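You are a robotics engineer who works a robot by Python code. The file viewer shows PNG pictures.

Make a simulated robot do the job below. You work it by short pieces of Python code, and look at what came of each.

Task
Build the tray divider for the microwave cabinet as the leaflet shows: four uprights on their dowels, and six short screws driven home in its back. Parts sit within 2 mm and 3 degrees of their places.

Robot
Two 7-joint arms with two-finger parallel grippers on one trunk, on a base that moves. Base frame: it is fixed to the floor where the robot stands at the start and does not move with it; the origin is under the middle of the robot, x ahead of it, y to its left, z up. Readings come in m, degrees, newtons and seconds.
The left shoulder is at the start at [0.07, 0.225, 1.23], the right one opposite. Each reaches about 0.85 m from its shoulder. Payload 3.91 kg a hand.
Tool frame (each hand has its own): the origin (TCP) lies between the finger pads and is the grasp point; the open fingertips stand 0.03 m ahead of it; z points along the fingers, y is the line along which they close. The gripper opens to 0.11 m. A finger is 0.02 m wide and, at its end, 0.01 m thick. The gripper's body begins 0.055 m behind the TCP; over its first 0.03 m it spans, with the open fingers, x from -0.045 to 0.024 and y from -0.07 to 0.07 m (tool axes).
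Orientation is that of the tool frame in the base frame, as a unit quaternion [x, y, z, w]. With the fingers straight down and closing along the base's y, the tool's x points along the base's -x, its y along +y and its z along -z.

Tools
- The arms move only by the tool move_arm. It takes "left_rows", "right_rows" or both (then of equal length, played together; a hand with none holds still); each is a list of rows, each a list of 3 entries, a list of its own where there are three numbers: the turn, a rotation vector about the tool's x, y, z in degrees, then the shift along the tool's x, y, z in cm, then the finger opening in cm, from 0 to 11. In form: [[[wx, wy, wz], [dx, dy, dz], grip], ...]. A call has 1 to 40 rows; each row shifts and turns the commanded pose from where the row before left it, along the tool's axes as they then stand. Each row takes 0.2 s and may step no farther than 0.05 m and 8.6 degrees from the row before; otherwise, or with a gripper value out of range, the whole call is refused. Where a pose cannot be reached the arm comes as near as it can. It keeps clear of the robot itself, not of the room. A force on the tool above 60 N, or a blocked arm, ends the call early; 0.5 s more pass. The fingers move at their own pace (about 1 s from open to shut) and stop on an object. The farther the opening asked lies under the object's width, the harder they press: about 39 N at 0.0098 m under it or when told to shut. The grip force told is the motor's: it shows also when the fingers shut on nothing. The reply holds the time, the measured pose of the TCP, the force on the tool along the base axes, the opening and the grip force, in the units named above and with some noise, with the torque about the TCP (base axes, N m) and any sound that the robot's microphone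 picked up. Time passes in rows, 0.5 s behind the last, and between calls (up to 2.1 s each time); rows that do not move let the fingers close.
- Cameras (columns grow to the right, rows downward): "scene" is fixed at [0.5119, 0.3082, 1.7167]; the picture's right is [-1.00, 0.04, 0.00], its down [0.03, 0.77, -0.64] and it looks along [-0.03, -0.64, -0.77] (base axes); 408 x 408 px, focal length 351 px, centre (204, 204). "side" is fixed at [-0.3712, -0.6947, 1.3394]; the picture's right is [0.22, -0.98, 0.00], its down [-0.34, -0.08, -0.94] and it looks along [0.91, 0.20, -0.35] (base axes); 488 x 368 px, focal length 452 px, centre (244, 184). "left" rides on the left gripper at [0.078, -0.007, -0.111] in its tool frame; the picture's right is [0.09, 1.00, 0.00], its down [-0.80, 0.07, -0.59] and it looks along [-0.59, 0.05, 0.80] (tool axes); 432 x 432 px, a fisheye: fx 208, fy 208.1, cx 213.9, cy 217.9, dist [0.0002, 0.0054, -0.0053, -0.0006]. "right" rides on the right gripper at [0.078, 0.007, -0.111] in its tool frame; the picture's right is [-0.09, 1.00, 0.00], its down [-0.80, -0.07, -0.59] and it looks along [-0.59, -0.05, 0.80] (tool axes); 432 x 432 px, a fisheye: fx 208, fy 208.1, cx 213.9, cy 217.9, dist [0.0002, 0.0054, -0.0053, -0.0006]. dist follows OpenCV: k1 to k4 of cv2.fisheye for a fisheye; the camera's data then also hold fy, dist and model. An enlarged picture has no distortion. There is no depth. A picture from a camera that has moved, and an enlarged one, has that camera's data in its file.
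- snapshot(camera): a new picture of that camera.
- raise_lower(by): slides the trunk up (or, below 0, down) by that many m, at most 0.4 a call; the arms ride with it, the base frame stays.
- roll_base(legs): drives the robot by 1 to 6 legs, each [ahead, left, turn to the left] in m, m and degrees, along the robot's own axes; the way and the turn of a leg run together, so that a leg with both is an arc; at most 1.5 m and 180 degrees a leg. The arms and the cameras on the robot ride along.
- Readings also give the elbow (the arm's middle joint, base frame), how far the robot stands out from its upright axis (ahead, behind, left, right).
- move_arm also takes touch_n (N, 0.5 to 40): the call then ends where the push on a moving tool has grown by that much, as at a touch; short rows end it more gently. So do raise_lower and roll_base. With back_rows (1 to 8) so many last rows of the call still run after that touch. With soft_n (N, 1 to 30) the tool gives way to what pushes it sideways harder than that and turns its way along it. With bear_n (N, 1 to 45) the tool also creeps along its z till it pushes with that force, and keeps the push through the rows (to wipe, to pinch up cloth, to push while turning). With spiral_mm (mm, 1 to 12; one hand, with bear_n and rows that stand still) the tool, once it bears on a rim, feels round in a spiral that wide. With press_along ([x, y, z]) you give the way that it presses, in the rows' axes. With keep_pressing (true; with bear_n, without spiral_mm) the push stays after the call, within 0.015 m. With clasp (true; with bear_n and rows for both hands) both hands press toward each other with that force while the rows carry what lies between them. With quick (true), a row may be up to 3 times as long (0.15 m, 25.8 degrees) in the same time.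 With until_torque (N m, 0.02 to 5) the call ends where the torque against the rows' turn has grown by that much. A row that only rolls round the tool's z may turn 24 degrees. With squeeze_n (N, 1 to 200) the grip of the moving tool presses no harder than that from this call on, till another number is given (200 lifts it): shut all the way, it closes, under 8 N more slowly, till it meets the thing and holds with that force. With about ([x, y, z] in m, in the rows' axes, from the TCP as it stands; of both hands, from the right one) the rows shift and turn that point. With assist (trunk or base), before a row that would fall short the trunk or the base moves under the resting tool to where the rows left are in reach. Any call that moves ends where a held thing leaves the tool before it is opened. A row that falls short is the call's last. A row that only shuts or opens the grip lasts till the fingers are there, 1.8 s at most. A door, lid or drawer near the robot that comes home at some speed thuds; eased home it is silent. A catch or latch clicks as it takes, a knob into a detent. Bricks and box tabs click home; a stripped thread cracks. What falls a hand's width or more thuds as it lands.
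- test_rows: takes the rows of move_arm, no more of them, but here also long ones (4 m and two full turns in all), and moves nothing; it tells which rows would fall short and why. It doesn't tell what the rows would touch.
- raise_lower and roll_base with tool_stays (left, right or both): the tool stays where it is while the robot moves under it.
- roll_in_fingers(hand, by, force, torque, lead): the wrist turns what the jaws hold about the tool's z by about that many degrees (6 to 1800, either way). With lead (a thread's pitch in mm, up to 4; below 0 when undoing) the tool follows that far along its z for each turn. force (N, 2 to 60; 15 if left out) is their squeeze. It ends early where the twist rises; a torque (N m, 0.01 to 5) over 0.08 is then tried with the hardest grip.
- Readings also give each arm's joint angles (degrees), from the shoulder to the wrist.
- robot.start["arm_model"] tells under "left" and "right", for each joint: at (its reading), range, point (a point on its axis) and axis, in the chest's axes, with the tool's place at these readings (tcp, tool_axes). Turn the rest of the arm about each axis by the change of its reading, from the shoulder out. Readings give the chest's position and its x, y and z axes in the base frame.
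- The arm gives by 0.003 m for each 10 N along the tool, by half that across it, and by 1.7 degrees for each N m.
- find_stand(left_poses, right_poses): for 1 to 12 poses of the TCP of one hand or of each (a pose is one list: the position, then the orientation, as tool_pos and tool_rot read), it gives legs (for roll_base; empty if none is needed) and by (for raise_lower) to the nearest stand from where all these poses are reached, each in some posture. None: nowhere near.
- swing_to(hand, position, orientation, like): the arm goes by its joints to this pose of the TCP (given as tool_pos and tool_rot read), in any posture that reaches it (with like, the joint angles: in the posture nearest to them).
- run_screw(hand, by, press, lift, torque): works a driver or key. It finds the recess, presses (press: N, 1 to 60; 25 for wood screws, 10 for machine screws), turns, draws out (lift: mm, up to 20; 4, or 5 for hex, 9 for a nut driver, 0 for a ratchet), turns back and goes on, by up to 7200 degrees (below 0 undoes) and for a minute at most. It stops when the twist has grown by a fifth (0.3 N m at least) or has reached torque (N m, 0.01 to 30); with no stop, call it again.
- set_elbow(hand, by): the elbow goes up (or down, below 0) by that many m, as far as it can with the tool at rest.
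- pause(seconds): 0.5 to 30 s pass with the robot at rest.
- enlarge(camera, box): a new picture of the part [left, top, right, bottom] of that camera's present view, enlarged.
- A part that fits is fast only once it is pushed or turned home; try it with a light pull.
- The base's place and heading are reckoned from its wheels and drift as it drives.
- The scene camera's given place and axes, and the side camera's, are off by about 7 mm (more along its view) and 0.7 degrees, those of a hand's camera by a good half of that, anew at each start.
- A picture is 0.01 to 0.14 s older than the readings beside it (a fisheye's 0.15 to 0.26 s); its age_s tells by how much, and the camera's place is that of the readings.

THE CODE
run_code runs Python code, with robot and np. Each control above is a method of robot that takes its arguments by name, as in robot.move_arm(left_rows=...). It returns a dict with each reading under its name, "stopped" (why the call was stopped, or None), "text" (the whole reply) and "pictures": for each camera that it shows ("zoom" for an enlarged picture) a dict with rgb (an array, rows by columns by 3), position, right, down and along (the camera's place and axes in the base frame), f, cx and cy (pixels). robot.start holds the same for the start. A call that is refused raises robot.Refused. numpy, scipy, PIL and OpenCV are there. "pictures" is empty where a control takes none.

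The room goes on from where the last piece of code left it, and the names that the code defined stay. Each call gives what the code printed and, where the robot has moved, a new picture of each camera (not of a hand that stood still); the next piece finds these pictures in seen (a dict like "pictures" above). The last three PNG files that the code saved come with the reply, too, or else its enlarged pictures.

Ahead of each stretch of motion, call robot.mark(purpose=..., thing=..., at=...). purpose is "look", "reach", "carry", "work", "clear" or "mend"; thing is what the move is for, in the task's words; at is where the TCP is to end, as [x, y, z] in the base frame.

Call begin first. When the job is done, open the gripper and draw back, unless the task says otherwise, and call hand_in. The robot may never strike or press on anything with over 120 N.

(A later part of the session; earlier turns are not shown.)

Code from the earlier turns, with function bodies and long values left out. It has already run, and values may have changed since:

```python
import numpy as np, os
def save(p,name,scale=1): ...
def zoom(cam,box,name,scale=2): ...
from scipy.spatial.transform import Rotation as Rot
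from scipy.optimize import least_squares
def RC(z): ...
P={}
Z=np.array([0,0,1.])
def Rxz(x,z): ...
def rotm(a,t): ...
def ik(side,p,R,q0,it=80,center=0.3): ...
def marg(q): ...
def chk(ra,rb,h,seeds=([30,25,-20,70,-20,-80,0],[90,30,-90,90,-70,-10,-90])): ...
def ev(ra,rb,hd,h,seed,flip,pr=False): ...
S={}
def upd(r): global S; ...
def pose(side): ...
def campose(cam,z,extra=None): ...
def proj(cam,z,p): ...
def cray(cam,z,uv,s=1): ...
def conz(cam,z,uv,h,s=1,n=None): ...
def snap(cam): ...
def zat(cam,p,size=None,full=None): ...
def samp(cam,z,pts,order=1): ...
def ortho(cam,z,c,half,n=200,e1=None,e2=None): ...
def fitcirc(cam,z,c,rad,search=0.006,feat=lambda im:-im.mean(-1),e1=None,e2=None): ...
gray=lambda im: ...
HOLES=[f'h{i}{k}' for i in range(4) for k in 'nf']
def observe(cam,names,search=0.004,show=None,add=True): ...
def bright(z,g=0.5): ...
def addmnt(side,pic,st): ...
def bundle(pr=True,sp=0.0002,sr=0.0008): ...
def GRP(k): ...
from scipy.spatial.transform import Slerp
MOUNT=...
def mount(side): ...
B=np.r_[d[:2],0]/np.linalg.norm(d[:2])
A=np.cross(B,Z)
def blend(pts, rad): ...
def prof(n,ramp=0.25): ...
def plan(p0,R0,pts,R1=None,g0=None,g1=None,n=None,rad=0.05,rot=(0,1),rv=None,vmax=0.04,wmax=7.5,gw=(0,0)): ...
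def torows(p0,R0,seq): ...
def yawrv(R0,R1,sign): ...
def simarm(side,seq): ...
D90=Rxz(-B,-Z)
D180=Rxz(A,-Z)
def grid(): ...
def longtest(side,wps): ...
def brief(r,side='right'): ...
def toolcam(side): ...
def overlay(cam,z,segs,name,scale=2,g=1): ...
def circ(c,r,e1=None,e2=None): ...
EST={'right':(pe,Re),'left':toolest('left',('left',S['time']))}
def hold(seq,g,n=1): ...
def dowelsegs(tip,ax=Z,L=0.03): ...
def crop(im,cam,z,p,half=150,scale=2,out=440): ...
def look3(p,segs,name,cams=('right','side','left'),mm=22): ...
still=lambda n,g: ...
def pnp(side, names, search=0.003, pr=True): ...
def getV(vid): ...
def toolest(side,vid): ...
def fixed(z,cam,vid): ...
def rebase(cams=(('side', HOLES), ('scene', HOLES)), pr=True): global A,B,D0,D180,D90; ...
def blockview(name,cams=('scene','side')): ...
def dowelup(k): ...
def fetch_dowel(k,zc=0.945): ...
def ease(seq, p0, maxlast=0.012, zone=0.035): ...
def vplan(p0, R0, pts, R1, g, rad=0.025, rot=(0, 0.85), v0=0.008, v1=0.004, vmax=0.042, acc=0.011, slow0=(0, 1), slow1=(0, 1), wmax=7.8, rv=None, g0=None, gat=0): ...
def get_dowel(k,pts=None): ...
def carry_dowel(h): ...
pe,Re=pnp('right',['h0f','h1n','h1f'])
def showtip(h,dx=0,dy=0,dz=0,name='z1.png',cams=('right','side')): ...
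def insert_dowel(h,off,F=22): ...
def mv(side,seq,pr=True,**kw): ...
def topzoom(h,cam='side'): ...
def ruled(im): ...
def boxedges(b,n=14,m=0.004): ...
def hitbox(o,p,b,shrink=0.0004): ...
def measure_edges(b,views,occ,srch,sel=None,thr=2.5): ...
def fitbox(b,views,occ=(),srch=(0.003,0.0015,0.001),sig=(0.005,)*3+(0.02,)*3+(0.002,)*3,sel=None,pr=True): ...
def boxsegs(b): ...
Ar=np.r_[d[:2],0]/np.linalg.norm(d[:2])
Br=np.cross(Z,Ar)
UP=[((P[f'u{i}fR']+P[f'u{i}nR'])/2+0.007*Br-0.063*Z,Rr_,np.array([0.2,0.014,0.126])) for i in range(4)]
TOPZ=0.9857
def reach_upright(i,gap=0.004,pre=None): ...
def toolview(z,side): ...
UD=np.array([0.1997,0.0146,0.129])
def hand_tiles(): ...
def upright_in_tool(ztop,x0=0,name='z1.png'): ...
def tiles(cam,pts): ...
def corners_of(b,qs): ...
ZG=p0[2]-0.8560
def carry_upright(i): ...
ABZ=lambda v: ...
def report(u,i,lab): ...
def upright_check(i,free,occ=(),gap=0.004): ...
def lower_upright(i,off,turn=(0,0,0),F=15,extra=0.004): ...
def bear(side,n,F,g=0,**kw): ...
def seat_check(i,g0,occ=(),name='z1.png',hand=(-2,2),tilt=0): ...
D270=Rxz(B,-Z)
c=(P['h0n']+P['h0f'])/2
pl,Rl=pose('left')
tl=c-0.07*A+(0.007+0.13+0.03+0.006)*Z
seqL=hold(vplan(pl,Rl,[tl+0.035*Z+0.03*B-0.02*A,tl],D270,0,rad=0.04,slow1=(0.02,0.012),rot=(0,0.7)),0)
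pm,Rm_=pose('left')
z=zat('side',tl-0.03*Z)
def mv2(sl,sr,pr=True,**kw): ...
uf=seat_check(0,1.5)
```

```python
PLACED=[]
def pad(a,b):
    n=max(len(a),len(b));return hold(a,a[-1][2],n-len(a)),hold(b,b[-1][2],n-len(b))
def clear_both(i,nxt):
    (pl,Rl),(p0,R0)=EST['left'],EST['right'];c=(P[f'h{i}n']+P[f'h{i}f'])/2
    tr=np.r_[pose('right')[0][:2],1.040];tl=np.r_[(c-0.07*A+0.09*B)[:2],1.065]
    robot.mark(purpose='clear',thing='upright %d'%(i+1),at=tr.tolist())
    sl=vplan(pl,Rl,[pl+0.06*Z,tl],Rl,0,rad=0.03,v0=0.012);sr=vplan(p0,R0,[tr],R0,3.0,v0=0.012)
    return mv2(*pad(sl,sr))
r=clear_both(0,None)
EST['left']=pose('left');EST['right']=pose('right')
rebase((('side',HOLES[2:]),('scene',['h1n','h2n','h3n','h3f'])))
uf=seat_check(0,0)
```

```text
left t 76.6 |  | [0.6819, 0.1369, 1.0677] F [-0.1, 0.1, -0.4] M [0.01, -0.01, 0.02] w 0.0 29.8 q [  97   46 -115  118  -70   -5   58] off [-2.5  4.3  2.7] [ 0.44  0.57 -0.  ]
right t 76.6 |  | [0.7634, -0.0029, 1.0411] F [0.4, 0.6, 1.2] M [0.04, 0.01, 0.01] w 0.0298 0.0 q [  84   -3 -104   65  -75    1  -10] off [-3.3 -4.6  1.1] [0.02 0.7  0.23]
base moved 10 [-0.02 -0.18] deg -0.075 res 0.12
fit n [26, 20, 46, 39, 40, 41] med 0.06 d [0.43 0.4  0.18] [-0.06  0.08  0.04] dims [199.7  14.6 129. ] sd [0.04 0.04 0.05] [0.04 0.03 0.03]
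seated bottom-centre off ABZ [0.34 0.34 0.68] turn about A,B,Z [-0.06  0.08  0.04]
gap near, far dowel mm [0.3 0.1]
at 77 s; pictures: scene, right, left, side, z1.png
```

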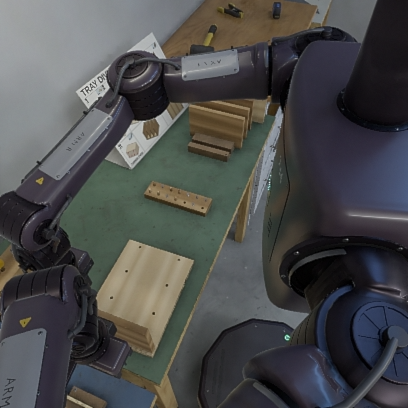

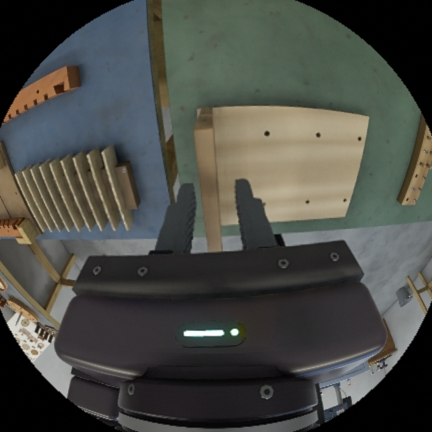

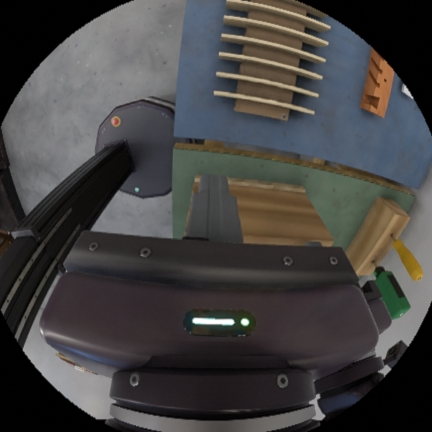

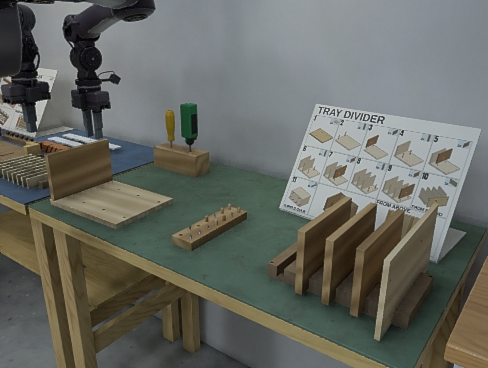

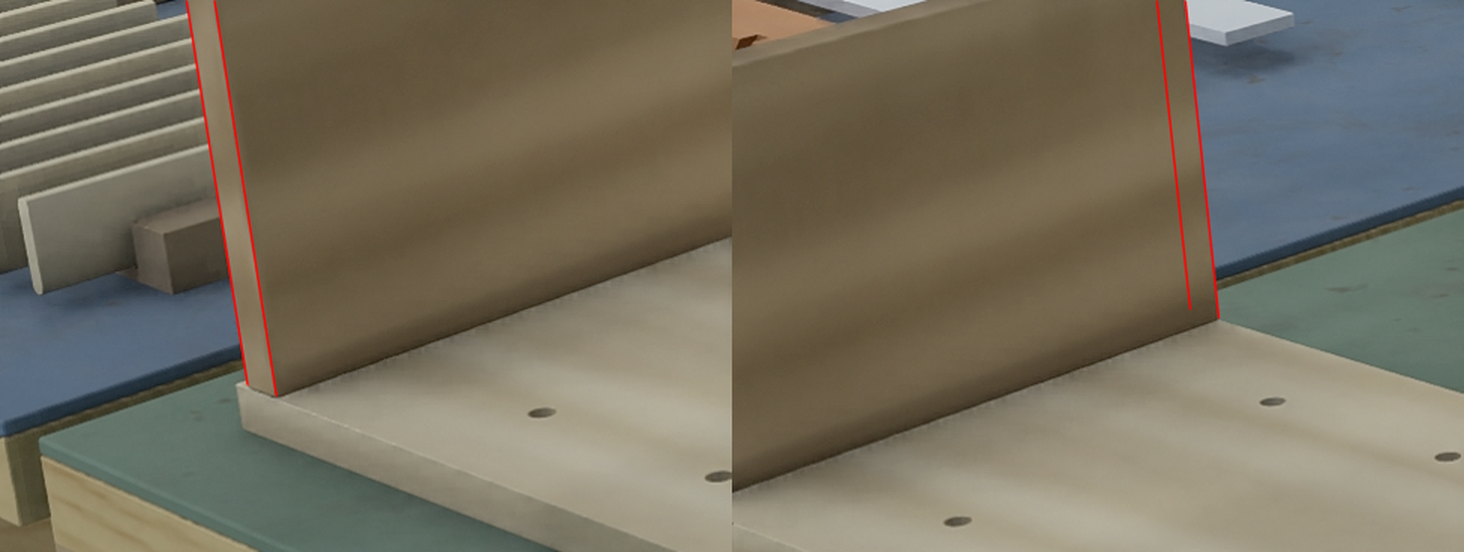

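```python
def readpose(side):
    f=snap(side);Rc=Rot.from_matrix(RC(f)@MOUNT[side][1].T).as_matrix();pm,Rm_=pose(side)
    R=Rot.from_matrix([Rc,Rm_]).mean().as_matrix();return 0.65*pm+0.35*(f['position']-R@MOUNT[side][0]),R
def get_dowel(k,pts=None,rot=(0,0.85)):
    p0,R0=EST['right'];tgt=P[k]+0.018*Z+0.0013*B
    robot.mark(purpose='reach',thing='dowel',at=tgt.tolist())
    seq=hold(vplan(p0,R0,pts+[tgt+0.05*Z,tgt],D90,2.0,rad=0.03,slow1=(0.025,0.01),rot=rot),0)
    t=robot.test_rows(right_rows=torows(p0,R0,seq))['text'];assert 'every row' in t,t
    return mv('right',seq)
def carry_dowel(h):
    p0,R0=EST['right'];tgt=P[h]+0.057*Z-0.0005*B
    robot.mark(purpose='carry',thing='dowel',at=(P[h]+0.038*Z).tolist())
    seq=hold(vplan(p0,R0,[p0+0.05*Z,tgt+0.02*Z,tgt],D90,0,rad=[0.027,0.02],slow0=(0.015,0.012)),0)
    t=robot.test_rows(right_rows=torows(p0,R0,seq))['text'];assert 'every row' in t,t
    return mv('right',seq)
def dowel_look(h,free):
    global pe,Re
    pe,Re=EST['right']=pnp('right',free);return showtip(h)
EST['right']=readpose('right');EST['left']=readpose('left')
r=get_dowel('L3',[],rot=(0.1,0.85));assert 0.004<S['right_grip_width']<0.009
zoom('right',[176,140,248,212],'z2.png',1)
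r=carry_dowel('h1n')
tip=dowel_look('h1n',['h1n','h1f','h2n','h2f'])
```

```text
t 82.4 |  | [0.5792, -0.3913, 0.9019] F [-0.4, -0.4, 0.8] M [-0.05, 0.0, -0.02] w 0.0058 39.2 q [  65   66 -108   96  -50  -14   39] off [ 0.4 -1.  -1.1] [ 0.38 -0.16  0.1 ]
t 86.8 |  | [0.6307, -0.0315, 0.9205] F [0.5, 0.1, 0.0] M [-0.04, 0.0, -0.02] w 0.0058 38.8 q [  64   11 -104   86  -69  -24   86] off [ 1.7 -1.6 -0.9] [ 0.06 -0.1   0.1 ]
pnp ['h1n', 'h1f', 'h2n', 'h2f'] [-0.01  0.07  0.03] [0.23 0.24 0.18] res 0.15
tip-hole A,B,Z mm [ 1.84 -0.77  7.89]
at 87 s; pictures: scene, right, side, z2.png, z1.png
```

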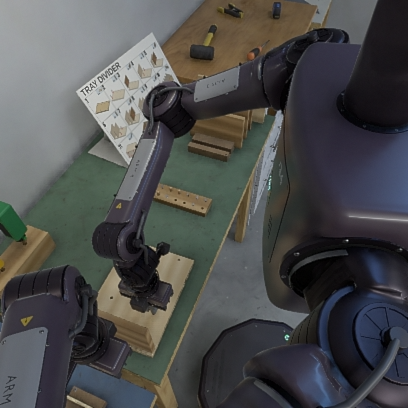

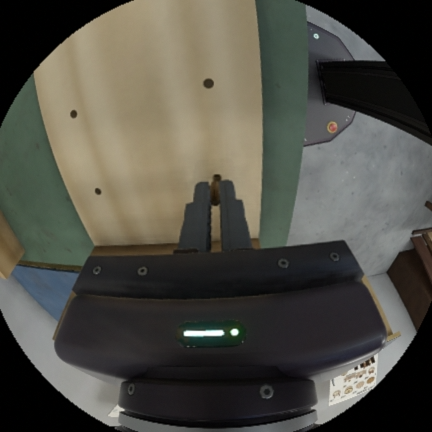

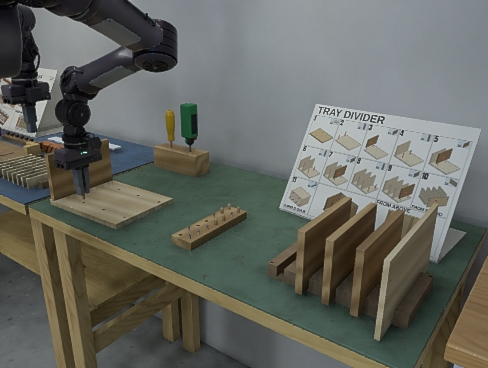

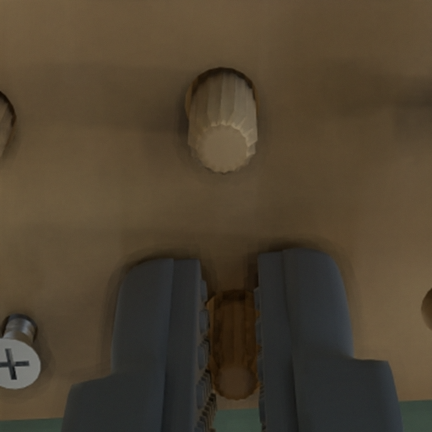

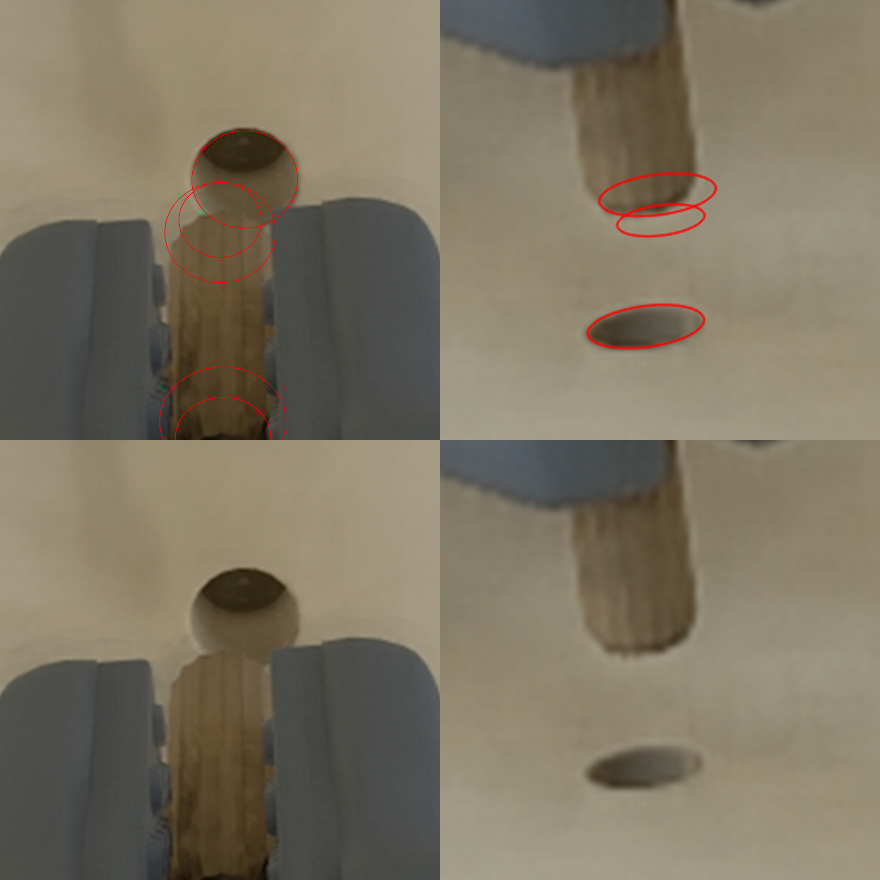

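```python
def insert_dowel(h,off,F=24):
    p0,R0=EST['right'];dA,dB,dZ=np.array(off)/1000
    robot.mark(purpose='work',thing='dowel into the base',at=(P[h]+0.038*Z).tolist())
    lat=-dA*A-dB*B;seq=[(p0+lat*0.8-Z*dZ*0.2,R0,0),(p0+lat-Z*dZ*0.55,R0,0)];z=dZ*0.55;zend=dZ+0.010+0.0095
    while z<zend-1e-6:
        z=min(zend,z+(0.004 if z<dZ+0.006 else 0.0035));seq.append((p0+lat-Z*z,R0,0))
    r=mv('right',hold(seq,0),touch_n=F);d=(p0[2]-S['right_tool_pos'][2]-dZ)*1000;print('hand went past the rim by mm',round(d,1));return d
def release_dowel(h):
    p0,R0=EST['right'];za=S['right_tool_pos'][2];p1=np.r_[p0[:2],max(p0[2],za-0.001)];t=np.r_[p0[:2],P[h][2]+0.061]
    robot.mark(purpose='clear',thing='dowel',at=t.tolist())
    r=mv('right',[(p1,R0,0),(p1,R0,2.0)]+vplan(p1,R0,[t],R0,2.0,v0=0.012,v1=0.006))
    EST['right']=(0.5*EST['right'][0]+0.5*readpose('right')[0],readpose('right')[1])
    save(ruled(topzoom(h)),'z2.png',1.5)
tip=showtip('h1n',-1.8,0,-1.45,'z3.png')
d=insert_dowel('h1n',ABZ(tip-P['h1n']));assert d>8.5
release_dowel('h1n')
```

```text
tip-hole A,B,Z mm [1.84 1.03 9.34]
t 89.0 |  | [0.6284, -0.0288, 0.8981] F [0.6, -2.5, 18.0] M [0.0, 0.0, 0.03] w 0.0059 39.1 q [  62   10 -105   83  -66  -25   83] off [-0.1  2.4  6.7] [ 0.08 -0.29  0.08]
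hand went past the rim by mm 12.8
t 90.7 |  | [0.6272, -0.0306, 0.9264] F [-0.6, 0.2, -0.9] M [-0.02, 0.01, 0.01] w 0.0201 0.0 q [  64   12 -103   88  -71  -24   87] off [-1.3  0.6  1. ] [ 0.02  0.22 -0.02]
at 91 s; pictures: scene, right, side, z3.png, z2.png
```

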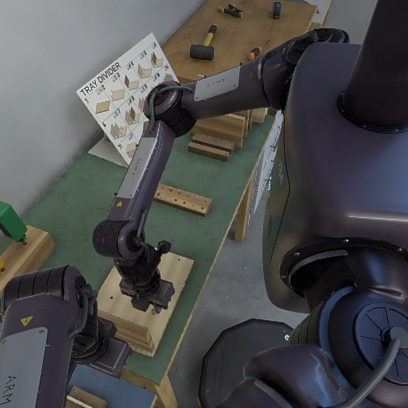

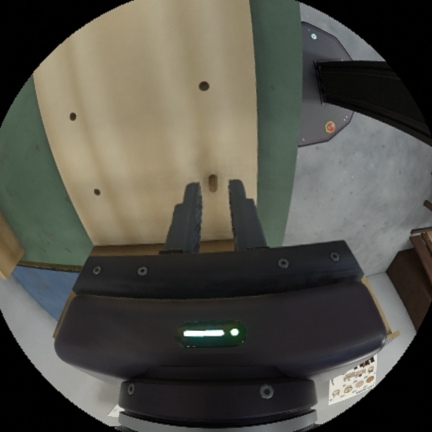

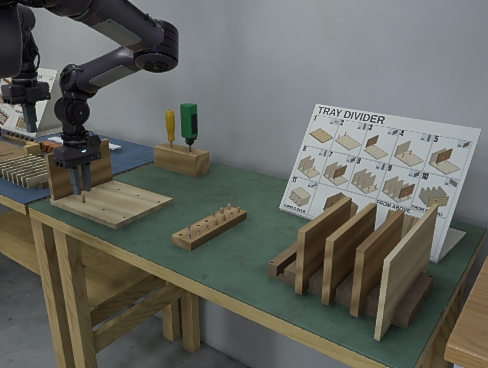

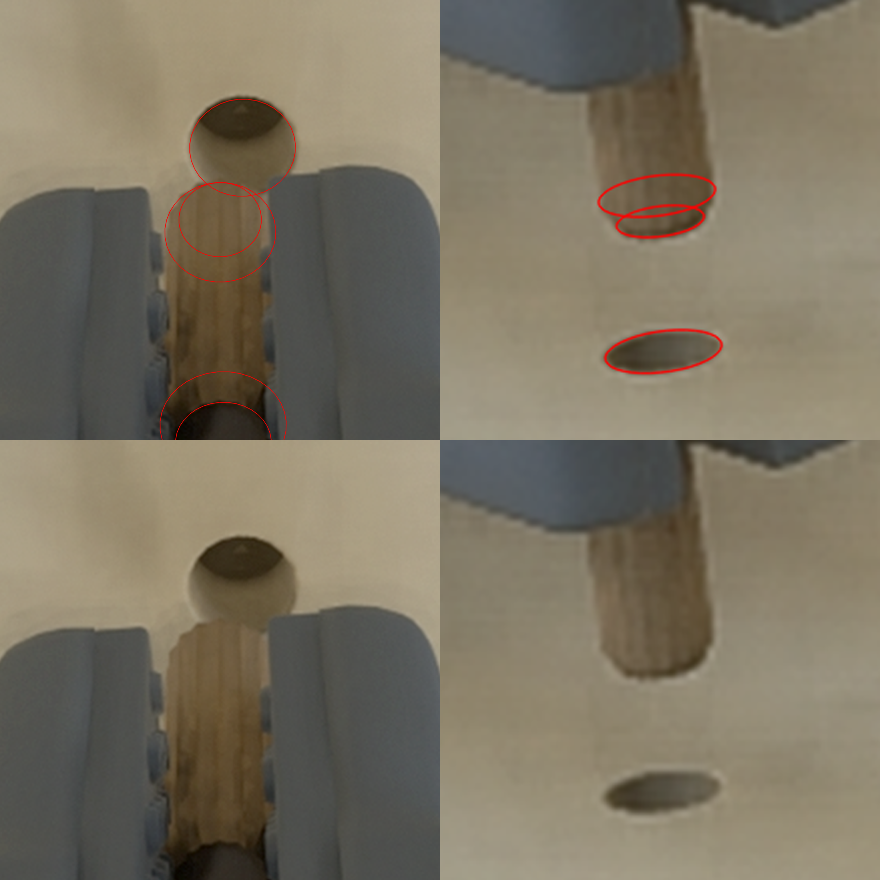

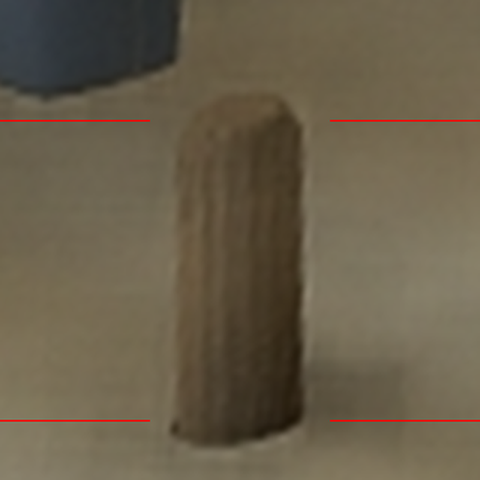

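```python
rebase((('side',HOLES[3:]),('scene',['h2n','h2f','h3n','h3f'])))
def step_out(k):
    p0=EST['right'][0];return [p0+(P[k]-p0)*[0.15,0.15,0]+0.025*Z]
r=get_dowel('L5',step_out('L5'));assert 0.004<S['right_grip_width']<0.009
r=carry_dowel('h1f')
pe,Re=EST['right']=pnp('right',['h1f','h2n','h2f']);tip=showtip('h1f',-1.5,0,0)
```

```text
base moved 6 [-0.03  0.06] deg 0.007 res 0.06
t 95.8 |  | [0.6332, -0.4146, 0.9037] F [-0.1, -0.7, 0.5] M [-0.01, 0.03, -0.02] w 0.0062 38.9 q [  68   59 -108   84  -53   -8   36] off [-0.5 -0.2  0.7] [-0.25 -0.03 -0.07]
t 99.8 |  | [0.7405, -0.0739, 0.9234] F [-0.7, -0.3, 0.1] M [0.03, 0.0, -0.01] w 0.0062 39.6 q [  68    8 -101   64  -68  -14   68] off [0.6 1.6 2. ] [-0.41 -0.    0.09]
pnp ['h1f', 'h2n', 'h2f'] [-0.03 -0.01 -0.02] [0.83 0.31 0.72] res 0.06
tip-hole A,B,Z mm [-0.2   2.23  9.88]
at 100 s; pictures: scene, right, side, z1.png
```

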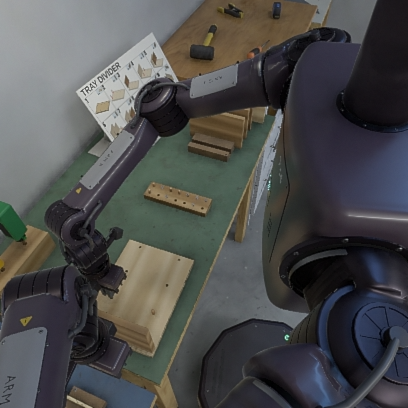

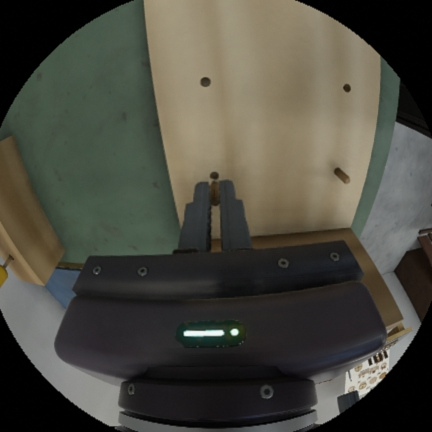

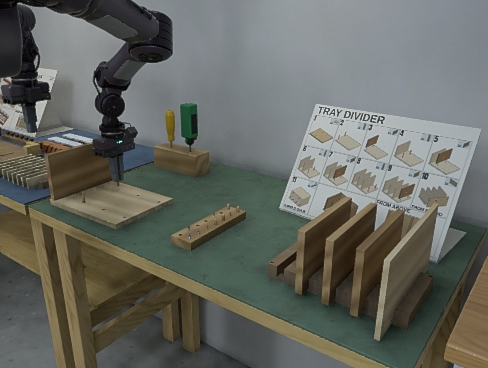

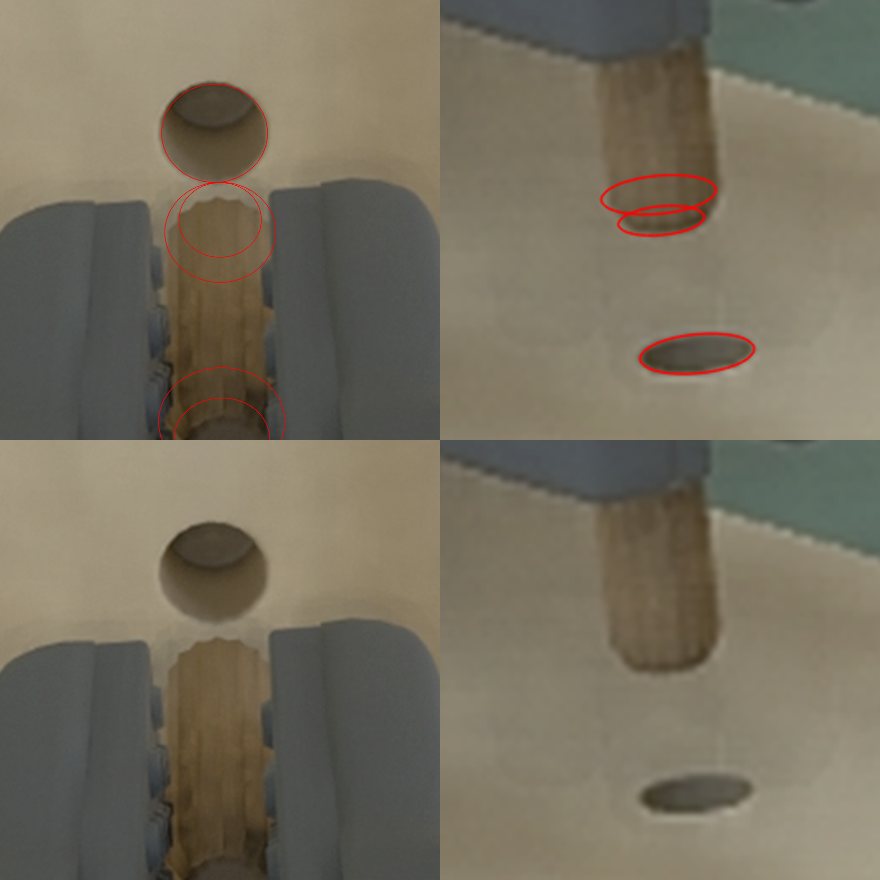

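```python
r=upd(robot.pause(seconds=0.5));print(S['right_tool_pos'])
pe,Re=EST['right']=pnp('right',['h1f','h2n','h2f']);tip=showtip('h1f',-2.7,0,0)
```

```text
[0.7406, -0.0739, 0.9234]
pnp ['h1f', 'h2n', 'h2f'] [-0.02  0.   -0.05] [ 0.13 -0.61 -0.19] res 0.06
tip-hole A,B,Z mm [ 0.48  2.09 10.08]
at 100 s; pictures: scene, side, z1.png
```

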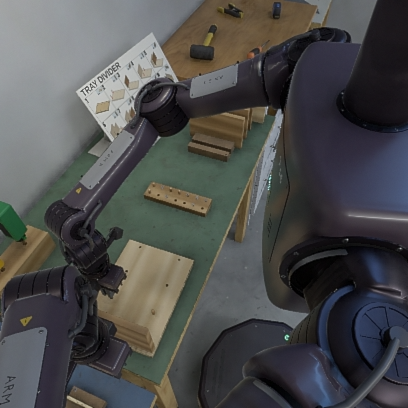

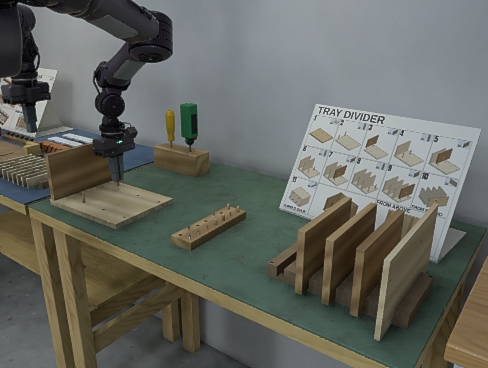

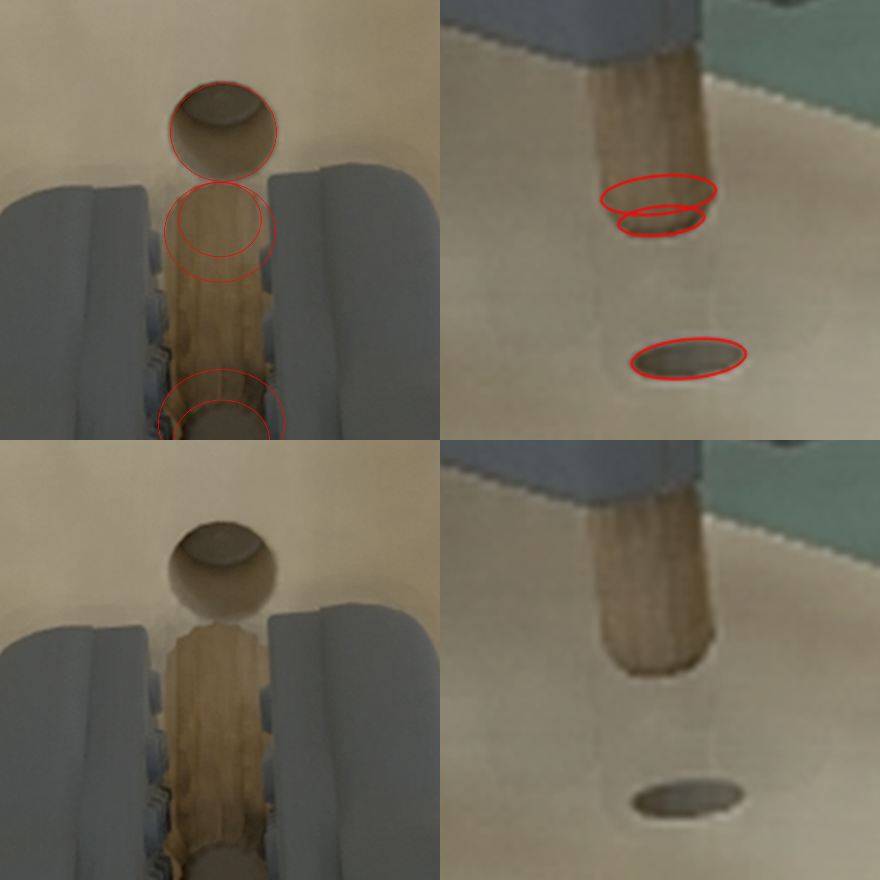

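```python
d=insert_dowel('h1f',ABZ(tip-P['h1f']));assert d>8.5
release_dowel('h1f');im=ruled(topzoom('h1f'))
rebase((('side',HOLES[4:]),('scene',['h2n','h2f','h3n','h3f'])))
DOWELS=['L6','R3','R4','R6'];blockview('z1.png');save(im,'z3.png')
```

```text
t 102.6 |  | [0.7397, -0.0767, 0.899] F [-1.2, -1.3, 16.4] M [0.01, 0.04, 0.01] w 0.0062 38.9 q [  66    6 -102   59  -65  -14   65] off [0.7 0.6 6.1] [ 0.01 -0.    0.15]
hand went past the rim by mm 13.4
t 104.4 |  | [0.7392, -0.077, 0.9227] F [0.3, 0.9, 0.0] M [0.01, -0.03, 0.01] w 0.0201 0.0 q [  69    9 -102   66  -67  -13   69] off [ 0.2  0.3 -2.7] [ 0.01 -0.   -0.01]
base moved 7 [-0.17 -0.23] deg -0.081 res 0.10
at 104 s; pictures: scene, right, side, z1.png, z2.png, z3.png
```

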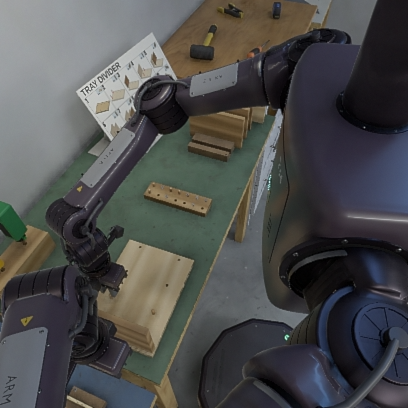

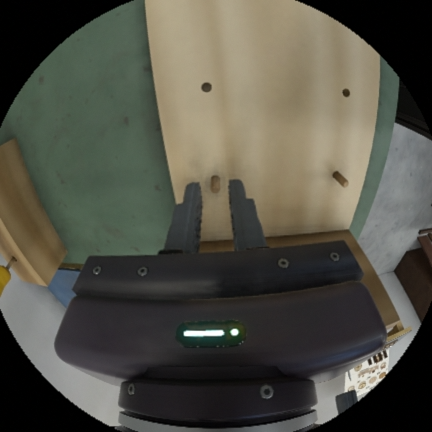

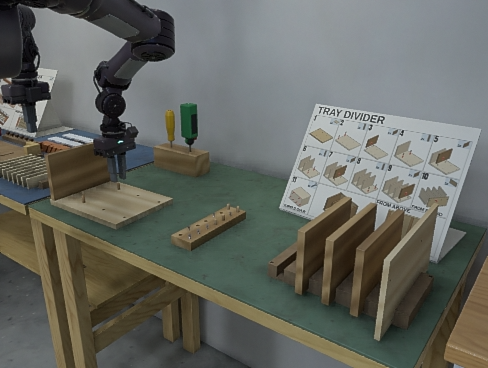

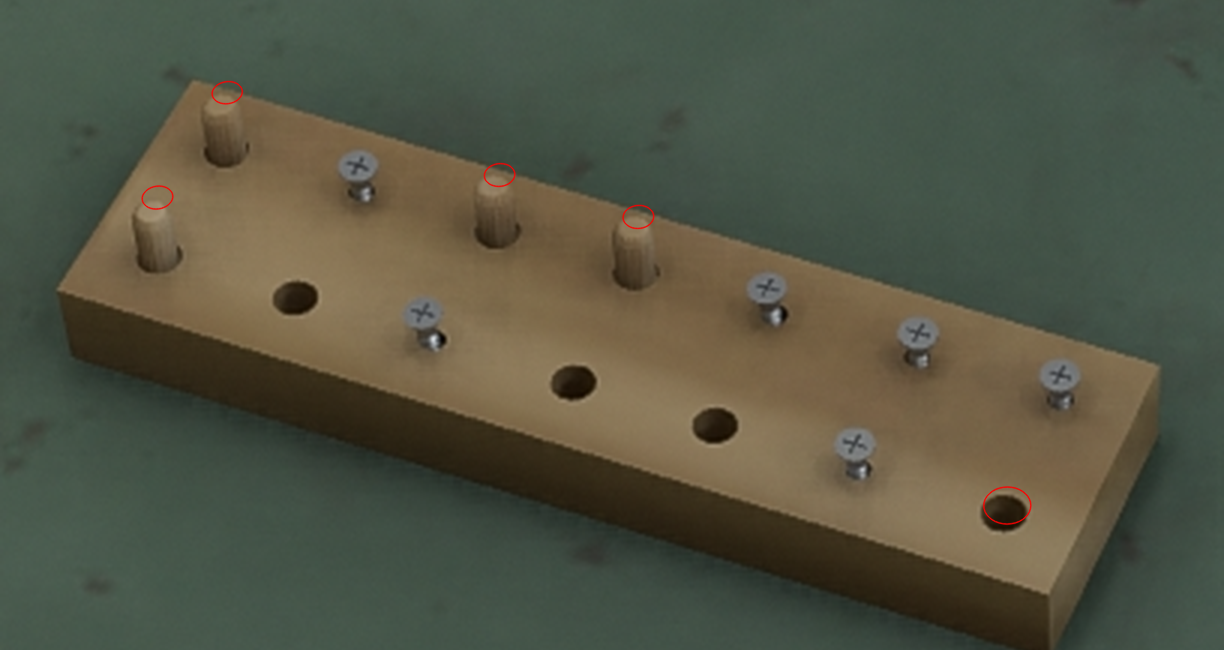

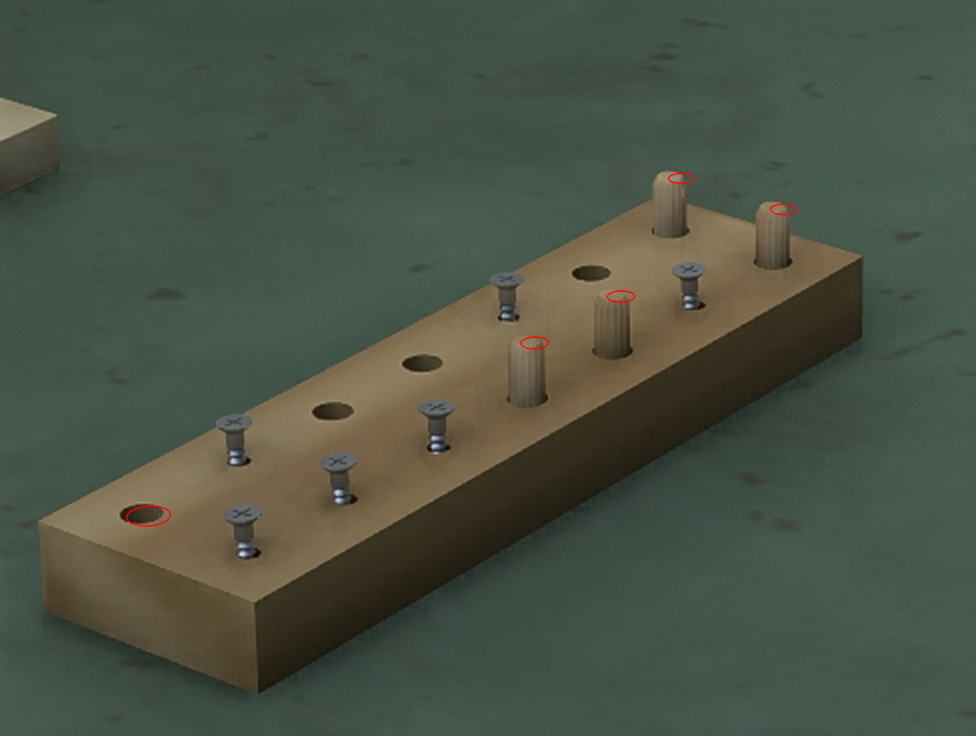

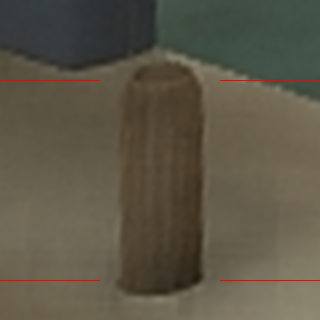

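```python
BZ=0.8708
GR={f'{s}{i}':P['L0']+(P['L6']-P['L0'])*i/6+((P['R6']-P['L6']) if s=='R' else 0) for s in 'LR' for i in range(7)}
for k in GR: GR[k][2]=BZ
def reblock(empty,cams=('scene','side')):
    a=[];b=[];w=[]
    for cam in cams:
        f=snap(cam)
        for k in empty:
            p,r,e,sc=fitcirc(cam,zat(cam,GR[k],full=f),GR[k],0.0045,0.004)
            if e<0.0002 and sc>25 and abs(r-0.0045)<0.0004: a.append(GR[k]);b.append(p);w.append(1 if cam=='scene' else 0.4)
    a=np.array(a);b=np.array(b);w=np.array(w);c=a.mean(0)
    s=least_squares(lambda x:(((a-c)@rotm(Z,x[2]).T+c+[x[0],x[1],0]-b)[:,:2]*w[:,None]).ravel(),np.zeros(3),loss='soft_l1',f_scale=0.0002)
    for k in GR: GR[k]=rotm(Z,s.x[2])@(GR[k]-c)+c+[s.x[0],s.x[1],0]
    for k in DOWELS: P[k]=GR[k]+0.0143*Z
    print('block moved',len(a),(s.x[:2]*1000).round(2),'deg %.2f'%np.degrees(s.x[2]),'res %.2f'%(1000*np.abs(s.fun).max()))
reblock(['L0','L2','L3','L5'])
XO=0.058
def reach_upright(i,gap=0.0035,pre=None):
    p0,R0=EST['right'];u=UP[i];tgt=np.r_[(u[0]+XO*Ar+0.002*Br)[:2],TOPZ+gap-0.055];R1=Rxz(u[1][:,0]*[1,1,0],-Z)
    robot.mark(purpose='reach',thing='upright %d'%(i+1),at=tgt.tolist())
    pts=(pre or [p0+0.05*Z-0.03*B])+[np.r_[tgt[:2],1.065],tgt]
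    seq=vplan(p0,R0,pts,R1,3.4,rad=0.035,rot=(0.2,0.76),slow1=(0.07,0.02),v1=0.003)
    seq=hold(seq,3.4)
    t=robot.test_rows(right_rows=torows(p0,R0,seq))['text'];assert 'every row' in t,t
    return mv('right',seq)
def upright_in_tool(ztop,x0=-XO,name='z1.png'):
    vs=[('right',toolview(robot.enlarge(camera='right',box=b)['pictures']['zoom'],'right')) for b in([165,100,245,180],[165,175,245,255])]
    b=(np.array([x0,0,ztop+UD[2]/2]),np.eye(3),UD)
    b=fitbox(b,vs,srch=(0.003,0.0012),sig=(0.005,0.005,0.001,0.004,0.004,0.004,1e-5,0.0002,1e-5),sel=lambda q,i,cam:q[0]>0.85)
    save(np.hstack([overlay('right',v[1],boxsegs(b),None,1,0.7) for v in vs]),name);return b
r=reach_upright(1)
b=upright_in_tool(EST['right'][0][2]-(UP[1][0][2]+UD[2]/2));print(b[0]*1000)
```

```text
block moved 8 [0.94 2.32] deg 0.39 res 0.04
t 110.2 |  | [0.4911, -0.7042, 0.9317] F [-0.7, 0.8, -0.8] M [0.01, 0.03, -0.02] w 0.0341 0.1 q [  66   72 -114   47  -48   24  -90] off [-0.4 -3.4 -2.5] [0.16 0.2  0.15]
fit n [26, 12] med 0.01 d [-1.21 -1.34 -0.97] [-0.    0.13  0.01] dims [199.7  14.8 129. ] sd [0.48 0.4  1.49] [0.06 0.22 0.23]
[-59.2113  -1.3404  11.6062]
at 110 s; pictures: scene, right, side, z1.png
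```

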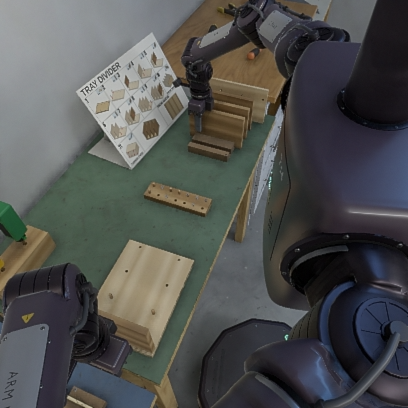

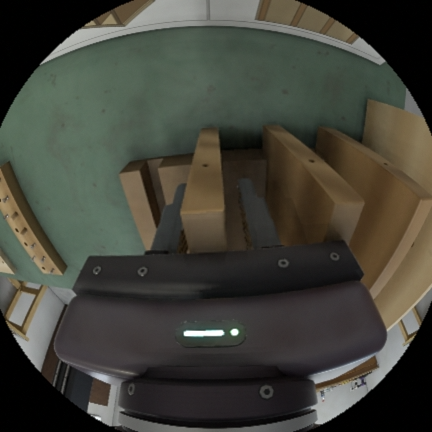

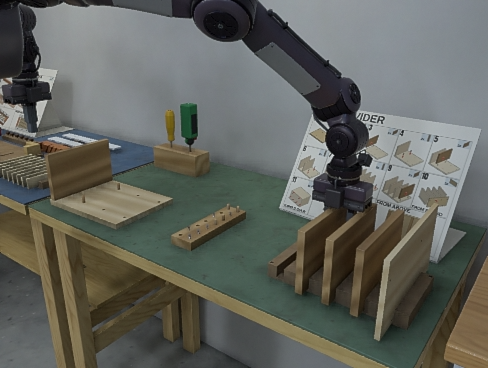

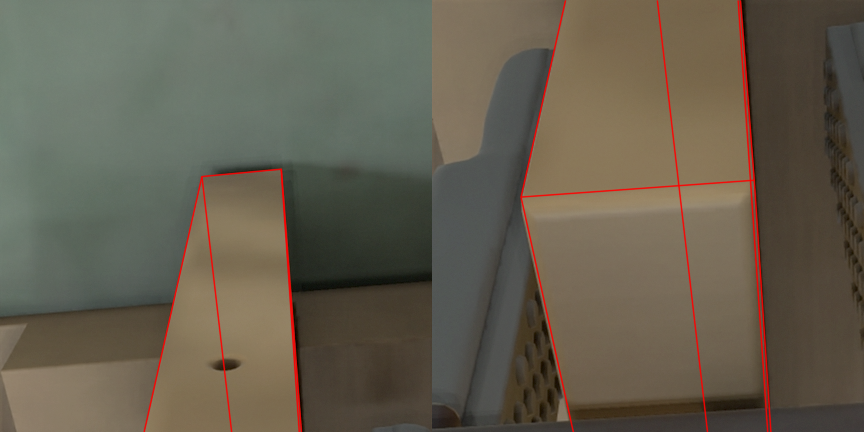

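```python
def grip_upright(dy):
    global ZG
    p0,R0=EST['right']=readpose('right');p1=p0+R0@[0,dy,0]
    r=mv('right',[(p1,R0,3.0),(p1,R0,0)]);ZG=0.5*(p0[2]+S['right_tool_pos'][2])-0.8560
    assert 0.011<S['right_grip_width']<0.016 and np.linalg.norm(S['right_wrist_force'])<8
def carry_upright(i,xo):
    p0,R0=EST['right'];c=(P[f'h{i}n']+P[f'h{i}f'])/2+xo*A;tgt=c+(0.0205+0.0075+ZG)*Z
    robot.mark(purpose='carry',thing='upright %d'%(i+1),at=(c+ZG*Z).tolist())
    seq=hold(vplan(p0,R0,[p0+0.07*Z,tgt+0.025*Z,tgt],D180,0,rad=[0.03,0.022],rot=(0.15,0.85),slow0=(0.03,0.012),vmax=0.036,acc=0.008,v1=0.002),0,2)
    t=robot.test_rows(right_rows=torows(p0,R0,seq))['text'];assert 'every row' in t,t
    return mv('right',seq)
def placed(n): return [((P[f'h{j}n']+P[f'h{j}f'])/2+0.065*Z,np.stack([A,B,Z],1),UD) for j in range(n)]
def upright_check(i,free,x0):
    pe,Re=pnp('right',free) if free else readpose('right');EST['right']=(pe,Re)
    if free: b=upright_in_tool(ZG-0.1295,x0,name='z3.png')
    else: b=upright_in_tool(ZG-0.1295,x0,name='z3.png')
    uh=(pe+Re@b[0],Re@b[1]@np.diag([1,-1,-1.]),UD);o1=report(uh,i,'hand ')
    vs=tiles('side',corners_of(uh,[(-0.6,0,-0.6),(0.6,0,-0.6),(-0.6,0,0.7),(0.6,0,0.7)]))+tiles('scene',corners_of(uh,[(-0.7,0,-0.5),(-0.7,0,0.8)]))
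    uf=fitbox(uh,vs,placed(i),srch=(0.002,0.001),sig=(0.002,)*3+(0.006,)*3+(1e-5,)*3,sel=lambda q,k,cam:not(q[2]==1 and q[0]>0.0) and not(cam=='scene' and q[0]>-0.2))
    o2=report(uf,i,'fixed')
    dw=[circ(P[f'h{i}{k}']+0.0204*Z,0.003) for k in'nf']
    z=zat('side',uh[0]-0.02*Z,size=100);overlay('side',z,boxsegs(uf)+dw,'z1.png',g=0.7)
    overlay('scene',zat('scene',uh[0]-0.05*A,size=90),boxsegs(uf)+dw,'z2.png',g=0.7)
    return uh,uf
grip_upright(-0.0012)
r=carry_upright(1,0.0592)
uh,uf=upright_check(1,['h2f','h3f','h2n','h3n'],-0.0592)
```

```text
t 110.9 |  | [0.4923, -0.703, 0.9341] F [1.0, -1.3, 0.5] M [-0.06, 0.13, 0.01] w 0.015 38.3 q [  66   72 -114   47  -48   24  -90] off [0.7 0.3 2.7] [ 0.07 -0.01  0.04]
t 117.2 |  | [0.7411, -0.0705, 0.971] F [-0.6, -0.1, -3.3] M [-0.03, -0.15, 0.04] w 0.015 39.1 q [  75   10 -103   72  -71  -10  -15] off [1.9 4.5 1.9] [ 0.18 -0.27 -0.02]
pnp ['h2f', 'h3f', 'h2n', 'h3n'] [-0.04  0.02 -0.03] [ 0.79 -0.66  0.94] res 0.07
fit n [26, 12] med 0.02 d [-0.42  0.2  -2.29] [ 0.07  0.32 -0.  ] dims [199.7  14.5 129. ] sd [0.49 0.39 1.51] [0.06 0.24 0.23]
hand  bottom-centre off ABZ [ 0.52  3.9  31.31] turn about A,B,Z [ 0.35 -0.51 -0.03]
fit n [41, 29, 36, 21, 52, 52] med 0.10 d [-0.56  0.55 -3.16] [-0.21  0.05  0.05] dims [199.7  14.6 129. ] sd [0.03 0.04 0.06] [0.04 0.04 0.03]
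fixed bottom-centre off ABZ [-0.07  4.24 28.15] turn about A,B,Z [ 0.14 -0.46  0.02]
at 117 s; pictures: scene, right, side, z3.png, z1.png, z2.png
```

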